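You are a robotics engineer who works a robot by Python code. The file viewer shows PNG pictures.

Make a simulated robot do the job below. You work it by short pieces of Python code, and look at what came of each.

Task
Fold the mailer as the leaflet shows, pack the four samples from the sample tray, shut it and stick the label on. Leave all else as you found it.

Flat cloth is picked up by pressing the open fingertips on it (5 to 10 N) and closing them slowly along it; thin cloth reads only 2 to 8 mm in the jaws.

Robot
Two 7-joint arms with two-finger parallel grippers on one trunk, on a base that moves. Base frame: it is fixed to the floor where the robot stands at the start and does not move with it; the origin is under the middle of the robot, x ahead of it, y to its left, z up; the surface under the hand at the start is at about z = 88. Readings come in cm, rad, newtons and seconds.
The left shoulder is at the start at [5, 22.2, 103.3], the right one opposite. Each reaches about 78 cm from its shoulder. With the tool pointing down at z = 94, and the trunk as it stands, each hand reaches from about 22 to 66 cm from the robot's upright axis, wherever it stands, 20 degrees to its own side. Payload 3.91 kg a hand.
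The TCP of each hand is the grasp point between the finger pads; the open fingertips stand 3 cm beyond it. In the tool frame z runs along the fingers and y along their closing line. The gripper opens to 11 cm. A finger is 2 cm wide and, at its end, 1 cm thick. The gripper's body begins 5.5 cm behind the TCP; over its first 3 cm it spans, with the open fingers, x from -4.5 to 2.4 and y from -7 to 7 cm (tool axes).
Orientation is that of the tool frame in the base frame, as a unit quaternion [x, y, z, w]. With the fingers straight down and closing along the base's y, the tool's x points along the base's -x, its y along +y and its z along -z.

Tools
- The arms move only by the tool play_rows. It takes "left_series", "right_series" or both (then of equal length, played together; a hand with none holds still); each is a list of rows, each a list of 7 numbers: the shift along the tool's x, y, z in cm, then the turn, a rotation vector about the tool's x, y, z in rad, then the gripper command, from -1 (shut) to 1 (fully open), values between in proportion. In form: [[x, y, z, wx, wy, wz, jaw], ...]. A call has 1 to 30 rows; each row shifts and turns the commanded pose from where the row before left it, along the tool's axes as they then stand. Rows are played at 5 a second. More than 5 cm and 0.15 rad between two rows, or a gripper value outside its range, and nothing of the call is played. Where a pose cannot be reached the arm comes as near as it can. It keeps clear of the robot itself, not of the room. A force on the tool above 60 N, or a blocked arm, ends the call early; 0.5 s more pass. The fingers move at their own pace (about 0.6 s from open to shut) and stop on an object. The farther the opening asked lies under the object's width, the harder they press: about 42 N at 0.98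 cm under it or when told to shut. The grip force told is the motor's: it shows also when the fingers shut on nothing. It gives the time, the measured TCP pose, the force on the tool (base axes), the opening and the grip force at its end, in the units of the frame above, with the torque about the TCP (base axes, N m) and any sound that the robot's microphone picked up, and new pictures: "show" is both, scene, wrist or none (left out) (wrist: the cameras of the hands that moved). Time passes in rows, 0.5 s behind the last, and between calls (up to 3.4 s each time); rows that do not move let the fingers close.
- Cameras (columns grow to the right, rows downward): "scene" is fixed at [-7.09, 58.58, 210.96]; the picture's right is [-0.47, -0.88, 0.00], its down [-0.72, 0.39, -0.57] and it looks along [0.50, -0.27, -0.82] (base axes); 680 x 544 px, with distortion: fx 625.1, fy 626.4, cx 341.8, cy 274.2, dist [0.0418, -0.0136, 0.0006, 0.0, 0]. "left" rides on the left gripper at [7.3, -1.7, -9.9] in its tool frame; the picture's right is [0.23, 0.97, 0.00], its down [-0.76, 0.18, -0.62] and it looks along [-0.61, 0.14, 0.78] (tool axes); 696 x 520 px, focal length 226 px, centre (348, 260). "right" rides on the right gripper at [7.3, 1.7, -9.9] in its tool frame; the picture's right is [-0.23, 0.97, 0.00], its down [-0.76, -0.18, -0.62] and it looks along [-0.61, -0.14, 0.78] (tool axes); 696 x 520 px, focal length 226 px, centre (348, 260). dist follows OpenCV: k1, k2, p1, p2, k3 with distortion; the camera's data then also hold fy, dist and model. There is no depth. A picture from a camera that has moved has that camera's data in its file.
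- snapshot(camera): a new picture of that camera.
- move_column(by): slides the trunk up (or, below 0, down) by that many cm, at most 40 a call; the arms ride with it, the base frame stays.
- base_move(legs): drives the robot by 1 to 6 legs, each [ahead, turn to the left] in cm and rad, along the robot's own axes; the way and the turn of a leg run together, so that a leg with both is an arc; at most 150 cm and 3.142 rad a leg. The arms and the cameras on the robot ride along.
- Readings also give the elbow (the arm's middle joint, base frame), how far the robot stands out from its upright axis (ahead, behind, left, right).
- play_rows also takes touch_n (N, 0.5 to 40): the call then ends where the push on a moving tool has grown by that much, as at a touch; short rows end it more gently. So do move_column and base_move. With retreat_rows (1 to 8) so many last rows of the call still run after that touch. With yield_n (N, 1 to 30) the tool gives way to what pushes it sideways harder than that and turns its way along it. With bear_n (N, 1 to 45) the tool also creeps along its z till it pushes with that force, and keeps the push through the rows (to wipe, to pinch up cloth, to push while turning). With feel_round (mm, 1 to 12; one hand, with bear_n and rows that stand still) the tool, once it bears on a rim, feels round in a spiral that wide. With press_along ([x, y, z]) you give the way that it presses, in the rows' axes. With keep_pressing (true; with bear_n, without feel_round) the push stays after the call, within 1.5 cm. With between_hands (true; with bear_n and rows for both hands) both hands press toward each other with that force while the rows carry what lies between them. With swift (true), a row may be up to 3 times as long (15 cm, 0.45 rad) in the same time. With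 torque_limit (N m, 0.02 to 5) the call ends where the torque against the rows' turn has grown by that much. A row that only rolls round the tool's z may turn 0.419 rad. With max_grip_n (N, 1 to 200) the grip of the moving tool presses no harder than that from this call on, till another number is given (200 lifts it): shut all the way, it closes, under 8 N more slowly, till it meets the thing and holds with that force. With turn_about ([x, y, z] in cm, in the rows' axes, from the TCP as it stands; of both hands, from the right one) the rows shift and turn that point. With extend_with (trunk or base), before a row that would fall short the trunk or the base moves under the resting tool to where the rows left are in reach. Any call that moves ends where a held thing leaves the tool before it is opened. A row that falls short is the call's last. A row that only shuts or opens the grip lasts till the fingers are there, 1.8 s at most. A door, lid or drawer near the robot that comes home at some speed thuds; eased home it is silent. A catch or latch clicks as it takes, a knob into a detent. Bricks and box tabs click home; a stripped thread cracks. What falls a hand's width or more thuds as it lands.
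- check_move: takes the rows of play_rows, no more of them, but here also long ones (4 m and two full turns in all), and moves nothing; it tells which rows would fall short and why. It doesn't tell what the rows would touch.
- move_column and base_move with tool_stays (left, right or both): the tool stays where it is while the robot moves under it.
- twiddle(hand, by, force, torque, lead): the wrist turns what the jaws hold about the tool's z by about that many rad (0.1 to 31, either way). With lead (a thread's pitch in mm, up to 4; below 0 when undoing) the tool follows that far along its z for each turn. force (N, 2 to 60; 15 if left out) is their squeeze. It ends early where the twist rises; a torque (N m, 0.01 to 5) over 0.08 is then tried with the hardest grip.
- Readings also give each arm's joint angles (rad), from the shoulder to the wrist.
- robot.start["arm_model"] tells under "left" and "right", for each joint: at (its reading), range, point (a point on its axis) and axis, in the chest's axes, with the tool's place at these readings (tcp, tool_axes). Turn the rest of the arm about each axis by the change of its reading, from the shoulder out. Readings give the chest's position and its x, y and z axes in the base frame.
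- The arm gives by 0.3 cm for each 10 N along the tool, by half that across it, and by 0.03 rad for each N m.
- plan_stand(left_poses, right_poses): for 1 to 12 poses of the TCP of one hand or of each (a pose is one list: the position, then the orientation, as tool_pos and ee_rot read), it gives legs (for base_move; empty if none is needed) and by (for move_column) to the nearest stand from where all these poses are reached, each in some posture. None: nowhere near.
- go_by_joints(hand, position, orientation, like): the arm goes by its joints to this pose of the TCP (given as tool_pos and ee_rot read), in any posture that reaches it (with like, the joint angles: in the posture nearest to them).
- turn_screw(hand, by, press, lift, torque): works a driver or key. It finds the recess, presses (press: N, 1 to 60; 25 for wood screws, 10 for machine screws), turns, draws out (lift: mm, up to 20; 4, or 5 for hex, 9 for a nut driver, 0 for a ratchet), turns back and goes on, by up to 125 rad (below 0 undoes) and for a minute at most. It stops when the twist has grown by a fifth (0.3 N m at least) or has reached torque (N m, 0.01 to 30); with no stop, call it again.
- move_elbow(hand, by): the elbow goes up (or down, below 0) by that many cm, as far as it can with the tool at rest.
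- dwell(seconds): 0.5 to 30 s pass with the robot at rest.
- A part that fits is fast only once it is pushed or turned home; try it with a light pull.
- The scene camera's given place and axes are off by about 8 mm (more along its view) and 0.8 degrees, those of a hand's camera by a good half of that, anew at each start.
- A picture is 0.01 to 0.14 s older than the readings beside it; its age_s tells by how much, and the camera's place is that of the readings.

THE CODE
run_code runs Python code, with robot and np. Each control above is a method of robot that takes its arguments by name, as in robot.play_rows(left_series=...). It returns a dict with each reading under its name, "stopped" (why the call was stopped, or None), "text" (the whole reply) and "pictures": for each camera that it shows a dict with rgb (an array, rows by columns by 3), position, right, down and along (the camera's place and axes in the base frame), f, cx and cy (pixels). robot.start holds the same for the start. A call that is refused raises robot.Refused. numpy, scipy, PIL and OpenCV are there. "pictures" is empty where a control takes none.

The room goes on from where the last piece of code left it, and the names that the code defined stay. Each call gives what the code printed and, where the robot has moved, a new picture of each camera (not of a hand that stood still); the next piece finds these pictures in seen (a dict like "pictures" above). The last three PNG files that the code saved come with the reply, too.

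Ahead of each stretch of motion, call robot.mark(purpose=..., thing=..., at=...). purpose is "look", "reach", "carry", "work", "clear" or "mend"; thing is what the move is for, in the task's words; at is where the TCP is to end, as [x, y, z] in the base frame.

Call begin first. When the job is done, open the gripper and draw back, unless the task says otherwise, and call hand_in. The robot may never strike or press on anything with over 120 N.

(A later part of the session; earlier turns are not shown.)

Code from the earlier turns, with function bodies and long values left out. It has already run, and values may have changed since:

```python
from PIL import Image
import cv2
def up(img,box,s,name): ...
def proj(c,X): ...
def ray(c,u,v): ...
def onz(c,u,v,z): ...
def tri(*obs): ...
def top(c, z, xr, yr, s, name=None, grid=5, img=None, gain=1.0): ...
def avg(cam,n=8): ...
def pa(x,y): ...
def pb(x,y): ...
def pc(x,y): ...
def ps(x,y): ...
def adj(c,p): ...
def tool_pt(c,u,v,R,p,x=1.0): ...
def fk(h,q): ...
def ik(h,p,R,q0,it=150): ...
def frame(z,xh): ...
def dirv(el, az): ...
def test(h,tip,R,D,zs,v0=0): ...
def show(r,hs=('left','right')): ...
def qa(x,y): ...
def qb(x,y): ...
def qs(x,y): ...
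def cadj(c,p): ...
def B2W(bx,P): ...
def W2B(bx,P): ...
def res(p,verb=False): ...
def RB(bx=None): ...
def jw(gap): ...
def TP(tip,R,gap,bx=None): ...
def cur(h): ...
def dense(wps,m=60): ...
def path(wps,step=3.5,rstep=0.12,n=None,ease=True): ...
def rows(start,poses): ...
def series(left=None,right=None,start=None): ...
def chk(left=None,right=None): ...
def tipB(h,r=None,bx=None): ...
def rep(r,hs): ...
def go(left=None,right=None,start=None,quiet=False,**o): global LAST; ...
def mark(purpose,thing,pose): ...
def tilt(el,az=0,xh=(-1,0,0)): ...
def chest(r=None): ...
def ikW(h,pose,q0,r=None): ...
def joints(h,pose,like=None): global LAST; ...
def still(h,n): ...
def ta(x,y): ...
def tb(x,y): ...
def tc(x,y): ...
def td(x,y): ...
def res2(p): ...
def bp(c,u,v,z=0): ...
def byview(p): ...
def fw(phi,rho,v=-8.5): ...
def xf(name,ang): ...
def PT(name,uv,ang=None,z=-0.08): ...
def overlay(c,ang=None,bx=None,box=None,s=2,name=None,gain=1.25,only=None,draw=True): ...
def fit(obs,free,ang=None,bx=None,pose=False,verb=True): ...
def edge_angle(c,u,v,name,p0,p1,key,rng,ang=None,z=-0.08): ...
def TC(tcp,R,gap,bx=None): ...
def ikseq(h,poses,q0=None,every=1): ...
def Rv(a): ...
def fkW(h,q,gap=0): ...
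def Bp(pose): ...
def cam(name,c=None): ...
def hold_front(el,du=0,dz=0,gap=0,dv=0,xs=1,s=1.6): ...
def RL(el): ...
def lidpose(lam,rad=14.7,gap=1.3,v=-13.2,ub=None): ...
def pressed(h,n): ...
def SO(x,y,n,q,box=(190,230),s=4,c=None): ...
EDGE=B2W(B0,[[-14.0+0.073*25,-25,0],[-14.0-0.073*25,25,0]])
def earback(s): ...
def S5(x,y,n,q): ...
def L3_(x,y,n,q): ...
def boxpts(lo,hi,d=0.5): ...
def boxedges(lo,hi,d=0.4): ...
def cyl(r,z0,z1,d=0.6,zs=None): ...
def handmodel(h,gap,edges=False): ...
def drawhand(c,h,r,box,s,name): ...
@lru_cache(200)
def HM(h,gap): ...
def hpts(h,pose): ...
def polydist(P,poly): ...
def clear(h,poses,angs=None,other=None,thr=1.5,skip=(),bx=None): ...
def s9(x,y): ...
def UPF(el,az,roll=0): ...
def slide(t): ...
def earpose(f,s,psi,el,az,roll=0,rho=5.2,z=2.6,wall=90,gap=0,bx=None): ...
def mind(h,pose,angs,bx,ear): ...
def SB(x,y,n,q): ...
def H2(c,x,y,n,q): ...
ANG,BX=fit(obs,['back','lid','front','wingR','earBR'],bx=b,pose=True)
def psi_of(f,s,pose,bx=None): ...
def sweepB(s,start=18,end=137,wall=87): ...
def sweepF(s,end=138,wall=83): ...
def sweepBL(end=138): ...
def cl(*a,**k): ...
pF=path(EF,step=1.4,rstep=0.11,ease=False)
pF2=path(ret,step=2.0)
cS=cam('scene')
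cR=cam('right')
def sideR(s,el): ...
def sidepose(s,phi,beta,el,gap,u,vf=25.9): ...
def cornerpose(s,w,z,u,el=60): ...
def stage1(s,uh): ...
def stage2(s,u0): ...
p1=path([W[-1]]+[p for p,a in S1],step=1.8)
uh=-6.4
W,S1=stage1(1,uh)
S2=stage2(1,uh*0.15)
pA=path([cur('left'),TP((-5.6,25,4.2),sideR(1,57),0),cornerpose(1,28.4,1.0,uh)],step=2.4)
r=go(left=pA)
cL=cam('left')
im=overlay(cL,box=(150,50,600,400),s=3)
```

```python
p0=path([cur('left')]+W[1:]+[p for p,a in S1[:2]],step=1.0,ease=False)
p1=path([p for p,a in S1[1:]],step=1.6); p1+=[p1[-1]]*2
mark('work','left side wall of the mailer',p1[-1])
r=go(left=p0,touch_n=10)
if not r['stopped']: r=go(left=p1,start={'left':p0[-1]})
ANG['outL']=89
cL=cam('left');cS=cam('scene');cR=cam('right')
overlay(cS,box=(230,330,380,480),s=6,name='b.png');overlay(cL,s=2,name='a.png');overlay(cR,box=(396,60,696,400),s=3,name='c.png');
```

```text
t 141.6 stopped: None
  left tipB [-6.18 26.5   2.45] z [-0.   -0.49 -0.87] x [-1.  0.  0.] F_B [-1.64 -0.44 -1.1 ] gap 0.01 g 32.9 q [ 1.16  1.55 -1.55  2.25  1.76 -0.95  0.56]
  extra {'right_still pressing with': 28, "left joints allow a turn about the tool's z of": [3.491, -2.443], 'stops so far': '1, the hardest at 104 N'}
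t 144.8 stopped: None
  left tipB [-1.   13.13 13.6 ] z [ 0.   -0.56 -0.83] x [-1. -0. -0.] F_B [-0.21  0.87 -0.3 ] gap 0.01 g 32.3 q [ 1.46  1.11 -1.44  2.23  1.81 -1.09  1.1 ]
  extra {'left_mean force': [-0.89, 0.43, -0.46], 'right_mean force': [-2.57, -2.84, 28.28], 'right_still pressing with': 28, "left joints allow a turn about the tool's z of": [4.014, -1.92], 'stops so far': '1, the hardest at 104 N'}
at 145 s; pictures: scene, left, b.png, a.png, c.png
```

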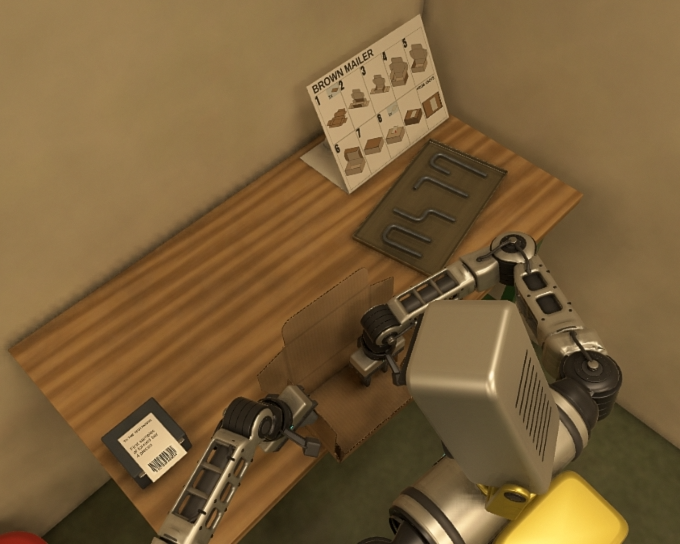

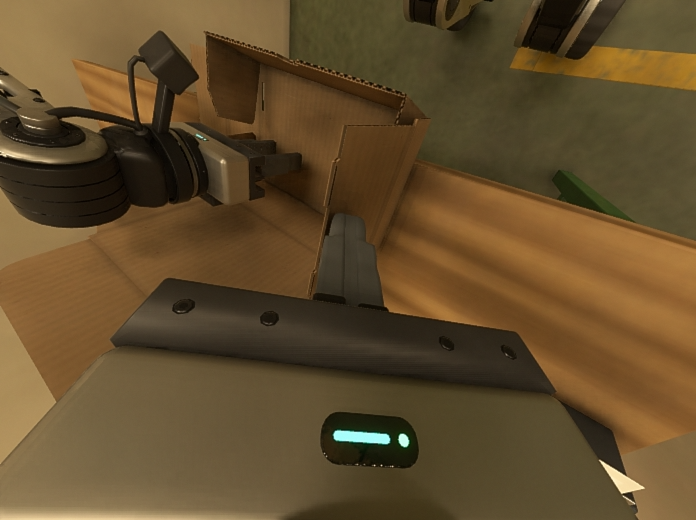

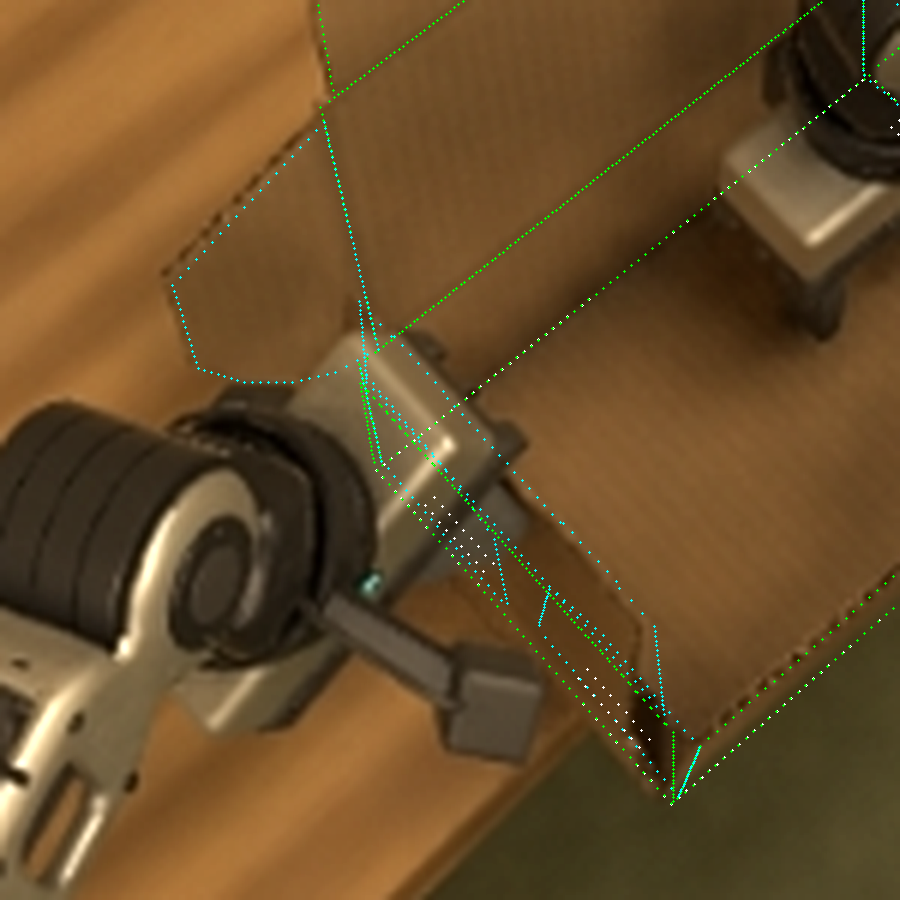

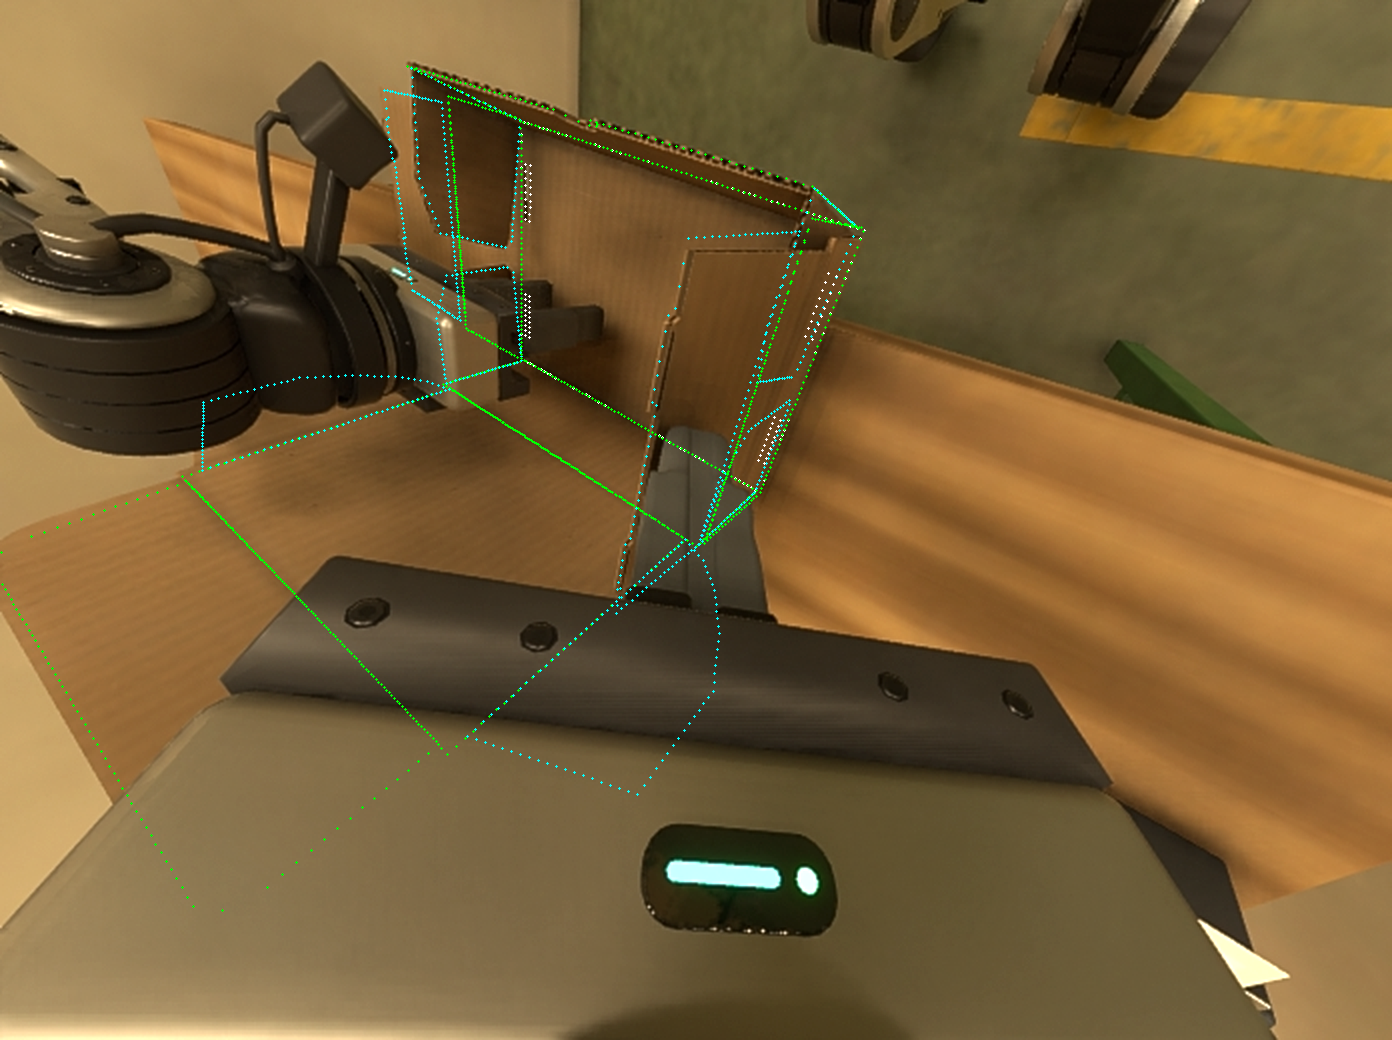

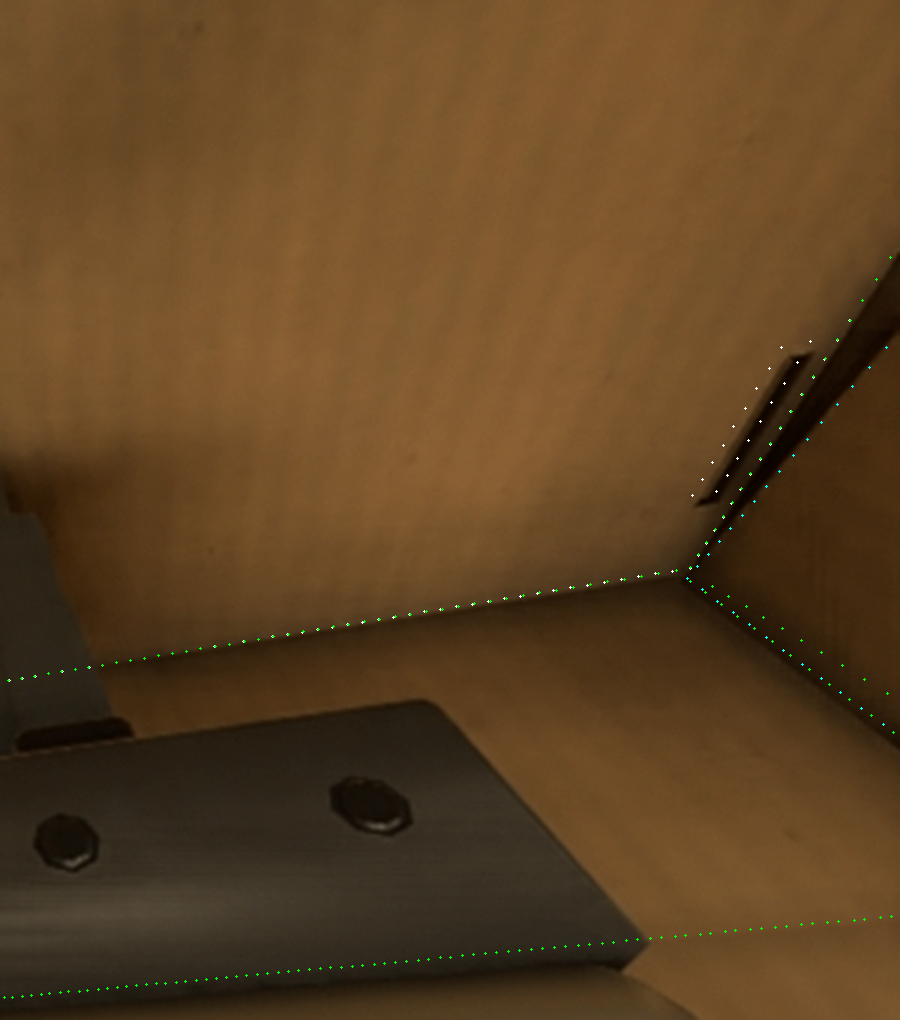

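```python
import inspect
print(ANG, BX)
for p,a in S2: 
    print(np.round(Bp(p)[0],2) if not isinstance(Bp(p),str) else Bp(p), p[2], a)
```

```text
{'front': 82.5, 'back': 85, 'lid': -1, 'tuck': 0, 'earFL': 90, 'earFR': 91, 'earBL': 88, 'earBR': 89, 'outL': 89, 'outR': 0, 'stripL': 0, 'stripR': 0, 'innL': 0, 'innR': 0, 'wingL': 0, 'wingR': 2} [37.04 28.77 88.44  0.23]
[-0.58 10.67 13.14] -1.0 {'front': 82.5, 'back': 85, 'lid': -1, 'tuck': 0, 'earFL': 90, 'earFR': 91, 'earBL': 88, 'earBR': 89, 'outL': 90, 'outR': 0, 'stripL': 10.0, 'stripR': 0, 'innL': 10.0, 'innR': 0, 'wingL': 0, 'wingR': 2}
[-0.29  8.78 12.23] -1.0 {'front': 82.5, 'back': 85, 'lid': -1, 'tuck': 0, 'earFL': 90, 'earFR': 91, 'earBL': 88, 'earBR': 89, 'outL': 90, 'outR': 0, 'stripL': 20.0, 'stripR': 0, 'innL': 20.0, 'innR': 0, 'wingL': 0, 'wingR': 2}
[ 0.    9.58 10.39] -0.17782089763136255 {'front': 82.5, 'back': 85, 'lid': -1, 'tuck': 0, 'earFL': 90, 'earFR': 91, 'earBL': 88, 'earBR': 89, 'outL': 90, 'outR': 0, 'stripL': 30.0, 'stripR': 0, 'innL': 30.0, 'innR': 0, 'wingL': 0, 'wingR': 2}
[ 0.   10.26  8.85] 0.3612246709260736 {'front': 82.5, 'back': 85, 'lid': -1, 'tuck': 0, 'earFL': 90, 'earFR': 91, 'earBL': 88, 'earBR': 89, 'outL': 90, 'outR': 0, 'stripL': 40.0, 'stripR': 0, 'innL': 40.0, 'innR': 0, 'wingL': 0, 'wingR': 2}
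[-0.    9.44  6.85] 0.4773308714462312 {'front': 82.5, 'back': 85, 'lid': -1, 'tuck': 0, 'earFL': 90, 'earFR': 91, 'earBL': 88, 'earBR': 89, 'outL': 90, 'outR': 0, 'stripL': 50.0, 'stripR': 0, 'innL': 50.0, 'innR': 0, 'wingL': 0, 'wingR': 2}
[-0.    9.33  4.79] 0.226063812267139 {'front': 82.5, 'back': 85, 'lid': -1, 'tuck': 0, 'earFL': 90, 'earFR': 91, 'earBL': 88, 'earBR': 89, 'outL': 90, 'outR': 0, 'stripL': 60.0, 'stripR': 0, 'innL': 60.0, 'innR': 0, 'wingL': 0, 'wingR': 2}
[0.   9.74 3.05] -0.07035083642266027 {'front': 82.5, 'back': 85, 'lid': -1, 'tuck': 0, 'earFL': 90, 'earFR': 91, 'earBL': 88, 'earBR': 89, 'outL': 90, 'outR': 0, 'stripL': 70.0, 'stripR': 0, 'innL': 70.0, 'innR': 0, 'wingL': 0, 'wingR': 2}
[ 0.   10.53  1.85] -0.4112389649030642 {'front': 82.5, 'back': 85, 'lid': -1, 'tuck': 0, 'earFL': 90, 'earFR': 91, 'earBL': 88, 'earBR': 89, 'outL': 90, 'outR': 0, 'stripL': 80.0, 'stripR': 0, 'innL': 80.0, 'innR': 0, 'wingL': 0, 'wingR': 2}
[-0.   11.46  1.31] -0.8036363636363646 {'front': 82.5, 'back': 85, 'lid': -1, 'tuck': 0, 'earFL': 90, 'earFR': 91, 'earBL': 88, 'earBR': 89, 'outL': 90, 'outR': 0, 'stripL': 90.0, 'stripR': 0, 'innL': 90.0, 'innR': 0, 'wingL': 0, 'wingR': 2}
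at 145 s; pictures: none, as the robot has not moved
```

```python
for p,a in S2: 
    t,R=Bp(p); print(np.round(t,2), 'z',np.round(R[:,2],2),'x',np.round(R[:,0],2), 'gap',round((p[2]+1)*5.5,2))
cs=cam('scene'); cL=cam('left'); cR=cam('right')
Image.fromarray(cs['rgb']).resize((1360,1088),Image.LANCZOS).save('s.png')
overlay(cL,name='l.png',draw=False); overlay(cR,name='r.png',draw=False)
```

```text
[-0.58 10.67 13.14] z [ 0.   -0.5  -0.87] x [-1.  0.  0.] gap 0.0
[-0.29  8.78 12.23] z [-0.   -0.39 -0.92] x [-1.  0.  0.] gap 0.0
[ 0.    9.58 10.39] z [-0.   -0.19 -0.98] x [-1.  0.  0.] gap 4.52
[ 0.   10.26  8.85] z [ 0.   -0.03 -1.  ] x [-1.  0.  0.] gap 7.49
[-0.    9.44  6.85] z [-0. -0. -1.] x [-1.  0.  0.] gap 8.13
[-0.    9.33  4.79] z [-0. -0. -1.] x [-1.  0.  0.] gap 6.74
[0.   9.74 3.05] z [-0. -0. -1.] x [-1.  0.  0.] gap 5.11
[ 0.   10.53  1.85] z [-0. -0. -1.] x [-1.  0.  0.] gap 3.24
[-0.   11.46  1.31] z [-0. -0. -1.] x [-1.  0.  0.] gap 1.08
at 145 s; pictures: s.png, l.png, r.png
```

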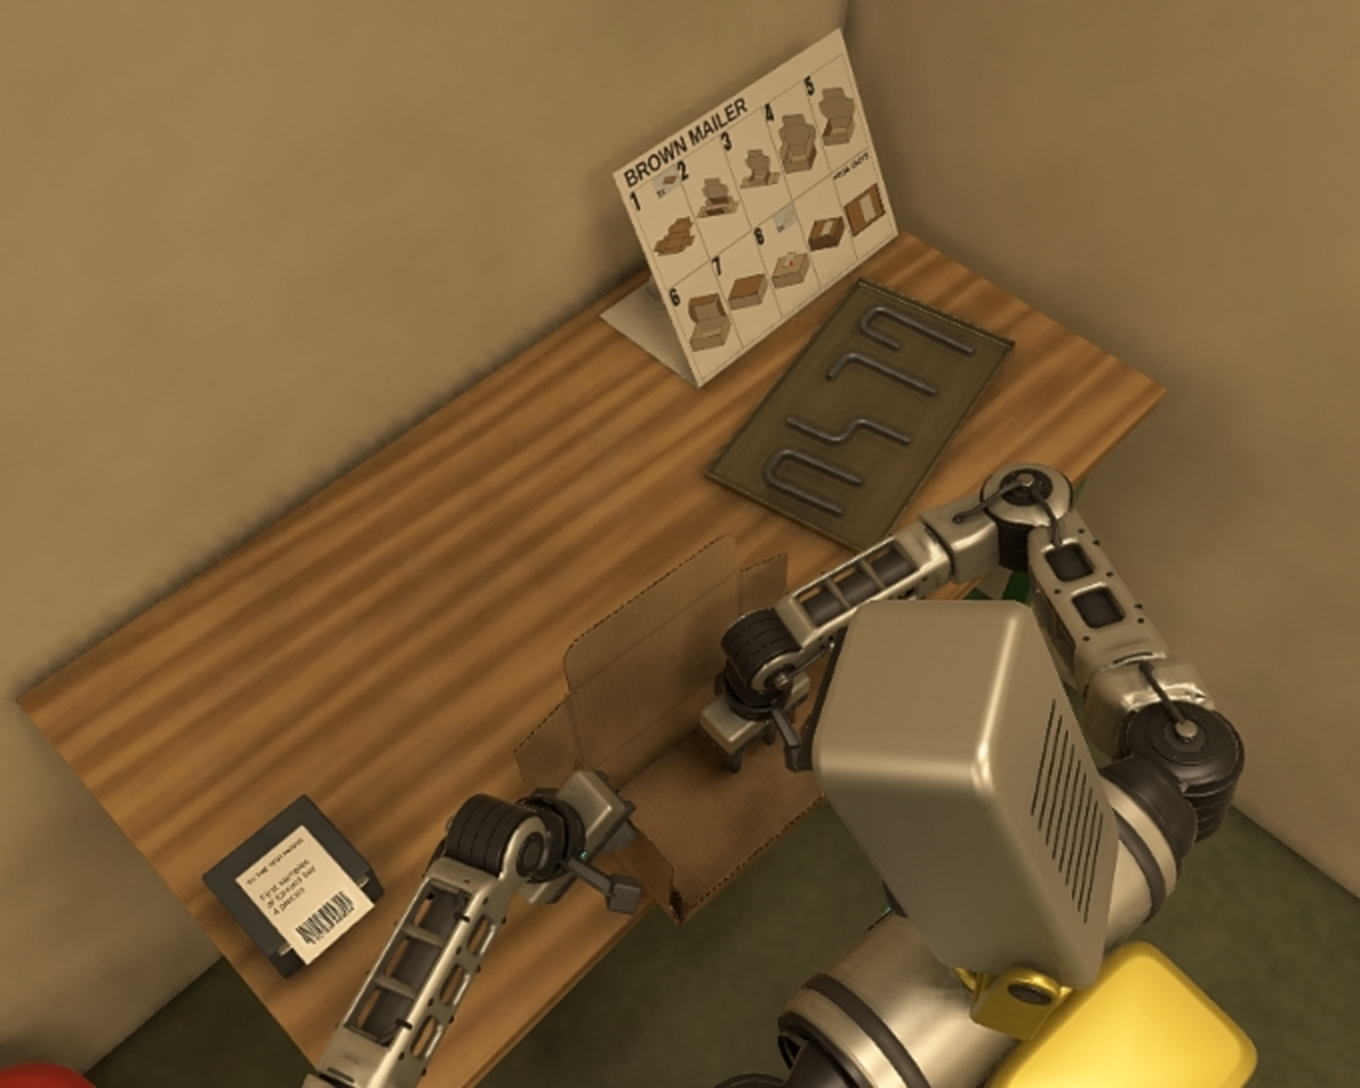

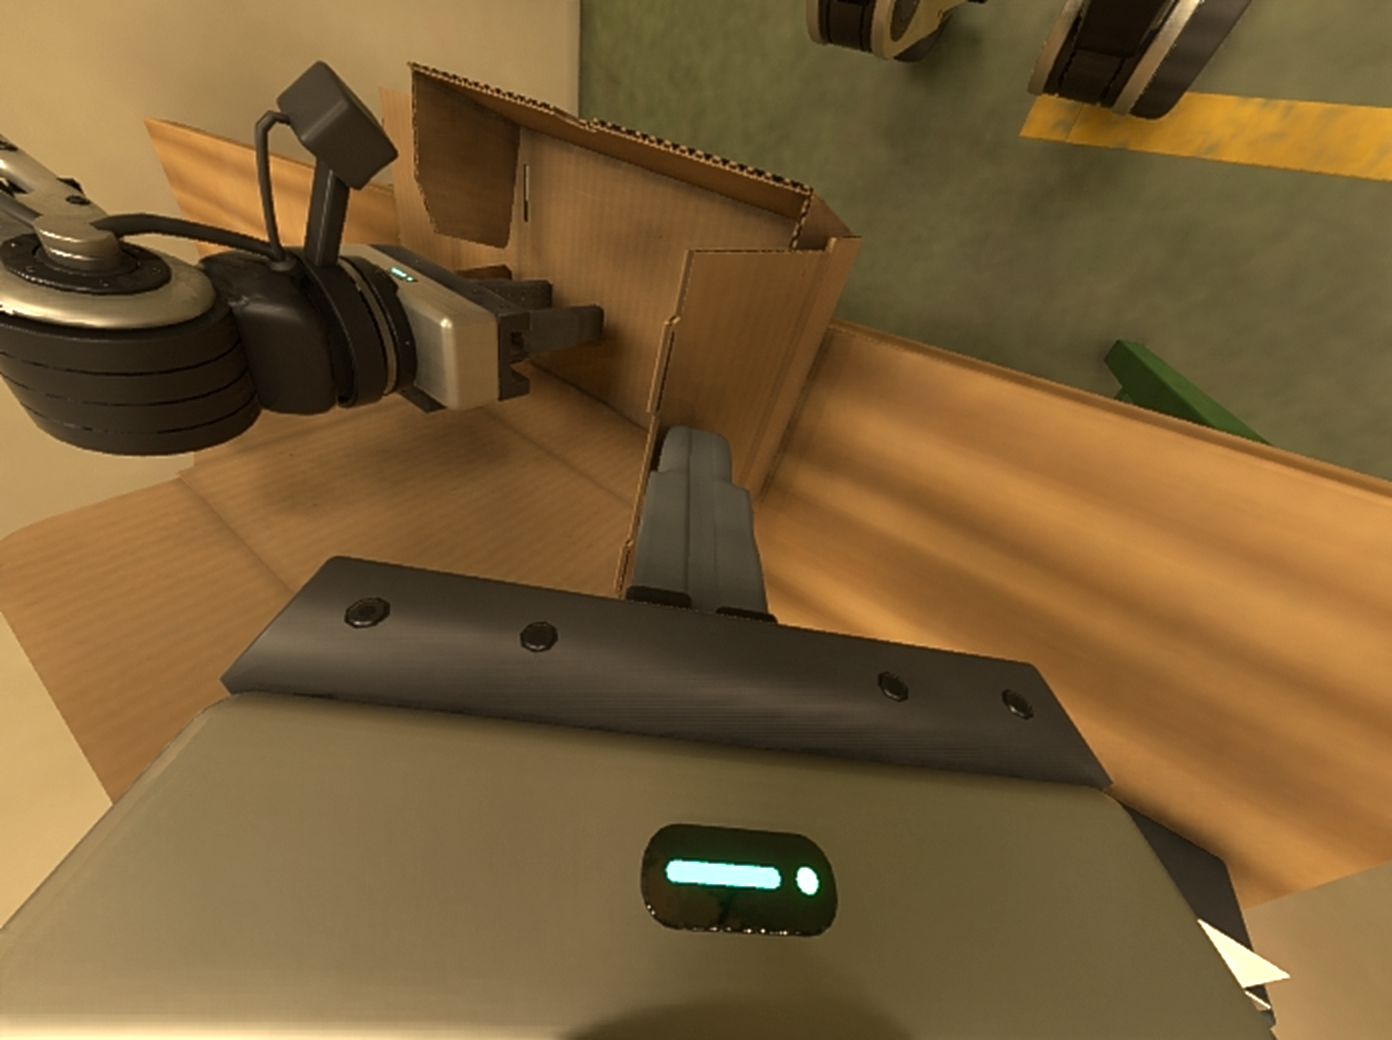

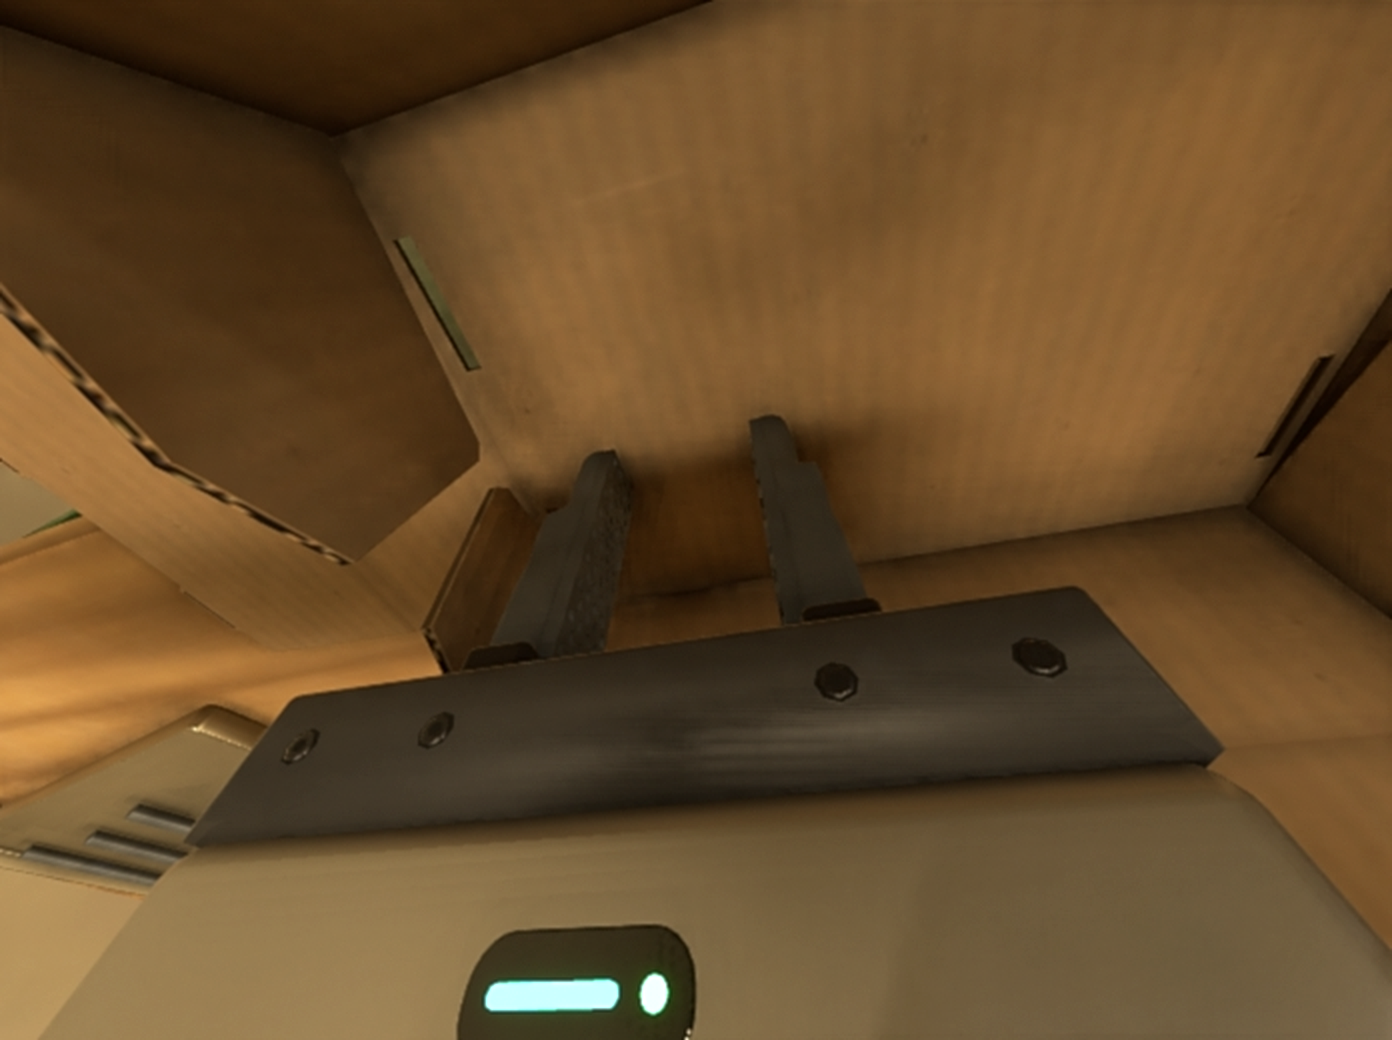

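```python
P=path([cur('left')]+[p for p,a in S2[:5]],step=1.3,rstep=0.1)
print(len(P)); r=chk(left=P)
if 'every row' in r['text']:
    mark('work',"mailer's left inner panel",P[-1])
    r=go(left=P,touch_n=14)
    cs=cam('scene'); cL=cam('left'); cR=cam('right')
    a=S2[4][1]
    overlay(cL,a,name='l.png',only=['outL','stripL','innL','base','front'])
    overlay(cR,a,name='r.png',only=['outL','stripL','innL','base'])
    up(cs['rgb'],(220,320,440,480),5,'s.png')
```

```text
11
11 rows: every row is in reach
t 149.5 stopped: None
  left tipB [0.05 9.22 6.91] z [ 0.   -0.01 -1.  ] x [-1.    0.01 -0.  ] F_B [-1.84 -1.72  4.9 ] gap 7.98 g 1.0 q [ 1.61  0.53 -1.71  2.02  1.55 -1.44  1.52]
  extra {'right_still pressing with': 28, "left joints allow a turn about the tool's z of": [4.363, -1.396], 'stops so far': '1, the hardest at 104 N'}
at 149 s; pictures: scene, left, l.png, r.png, s.png
```

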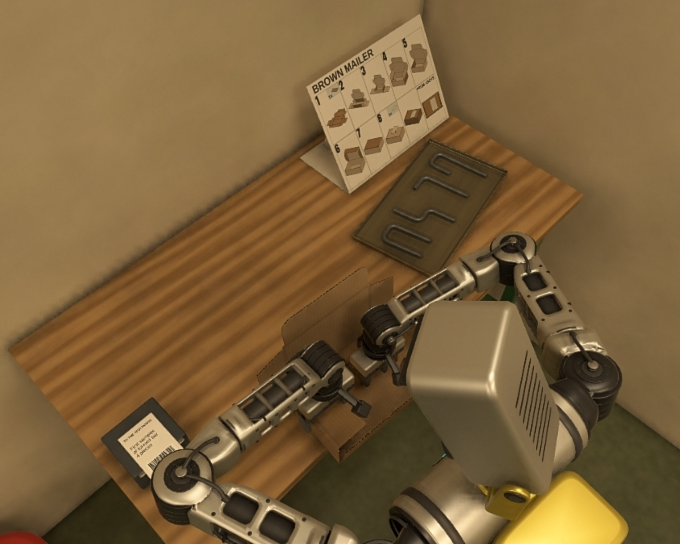

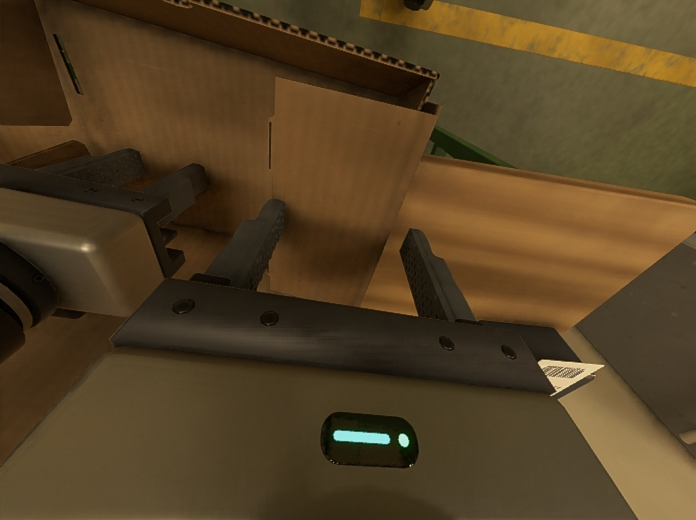

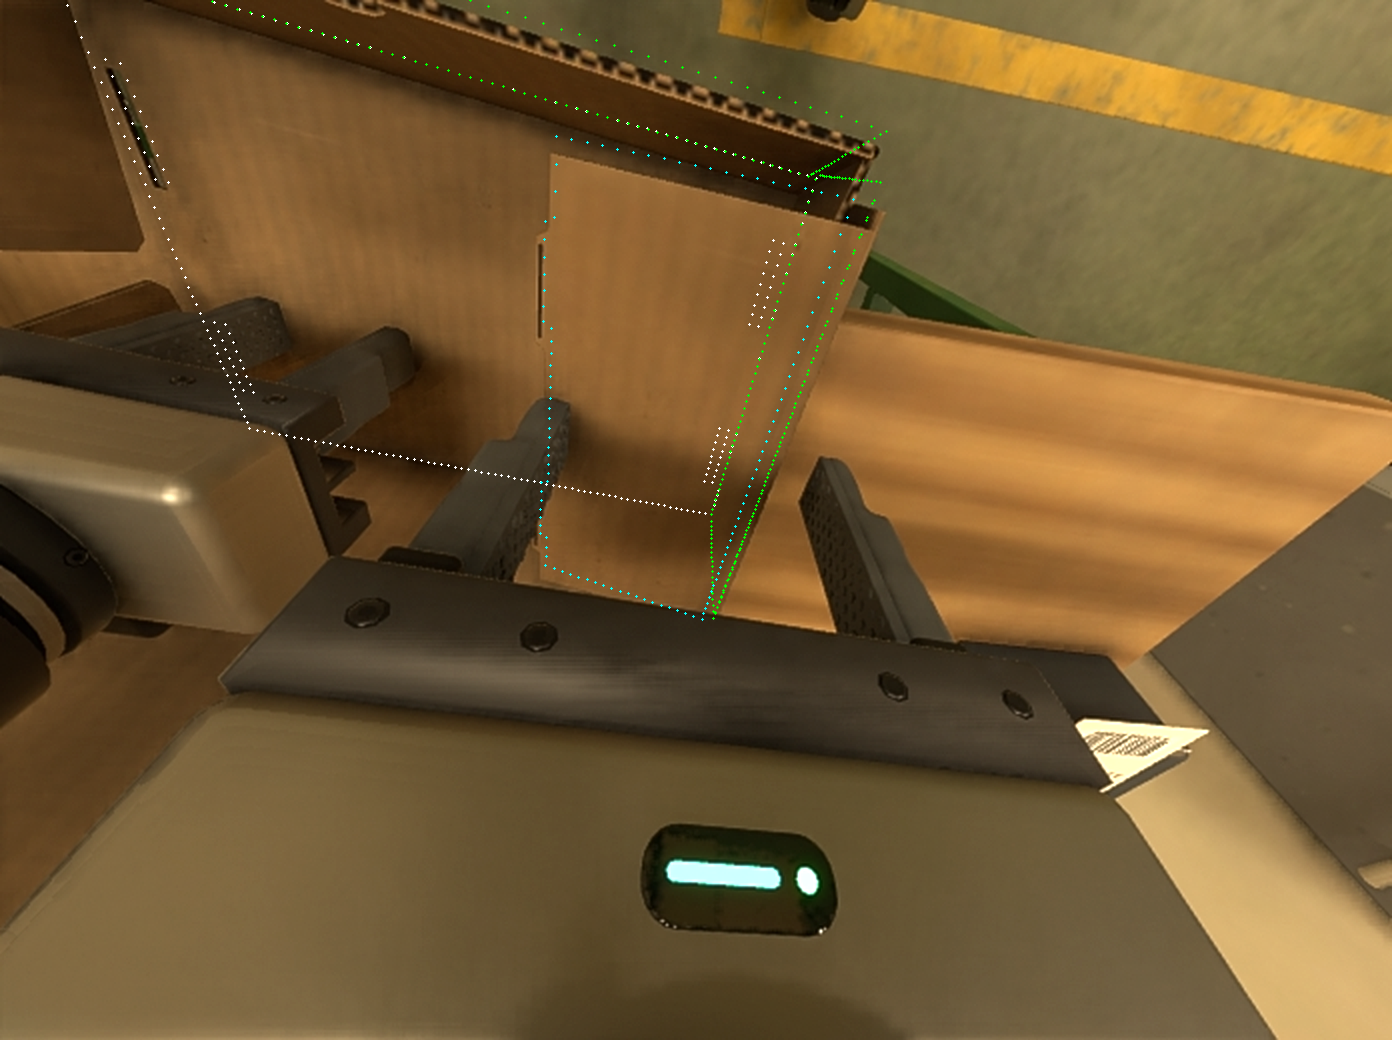

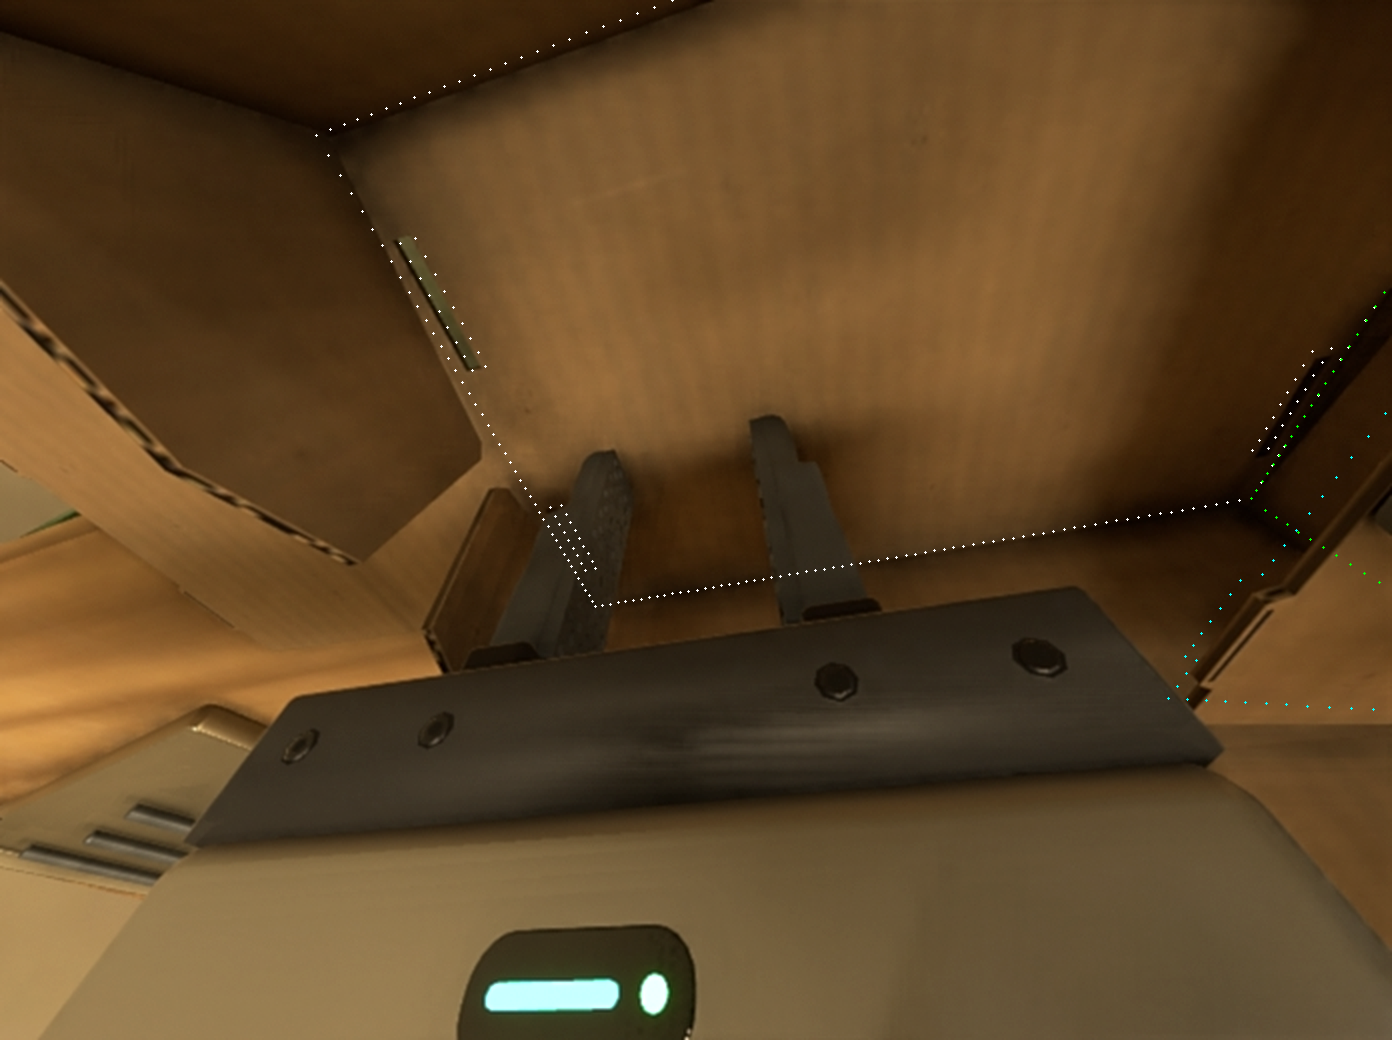

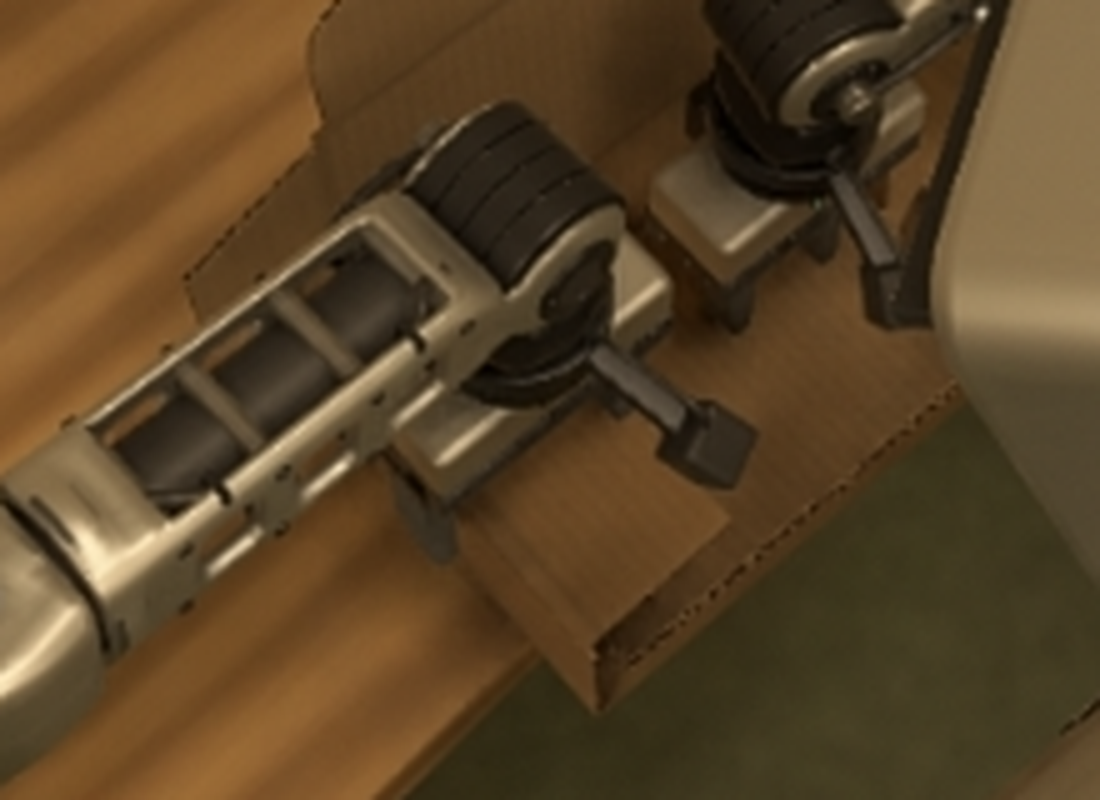

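```python
P=path([S2[4][0]]+[p for p,a in S2[5:]],step=0.8,rstep=0.1)
print(len(P)); r=chk(left=P)
if 'every row' in r['text']:
    mark('work',"mailer's left inner panel",P[-1])
    r=go(left=P,touch_n=14)
    cs=cam('scene'); cL=cam('left'); cR=cam('right')
    a=S2[-1][1]
    overlay(cL,a,name='l.png',draw=False)
    overlay(cR,a,name='r.png',draw=False)
    up(cs['rgb'],(220,320,440,480),5,'s.png')
```

```text
10
10 rows: every row is in reach
t 152.5 stopped: stopped in row 9 (left hand): the force on the tool changed by as much as was asked; the commanded pose now lies on the row's line, as far along as the tool got
  left tipB [-0.06 10.84  1.76] z [ 0.    0.01 -1.  ] x [-1.   -0.01 -0.  ] F_B [-0.12  4.75  4.  ] gap 1.95 g 10.7 q [ 1.52  0.56 -1.78  2.02  1.42 -1.38  1.51]
  extra {'right_still pressing with': 28, "left joints allow a turn about the tool's z of": [4.538, -1.745], 'stops so far': '1, the hardest at 104 N', 'stopped in row 9 (left hand)': "the force on the tool changed by as much as was asked; the commanded pose now lies on the row's line, as far along as the tool got"}
at 153 s; pictures: scene, left, l.png, r.png, s.png
```

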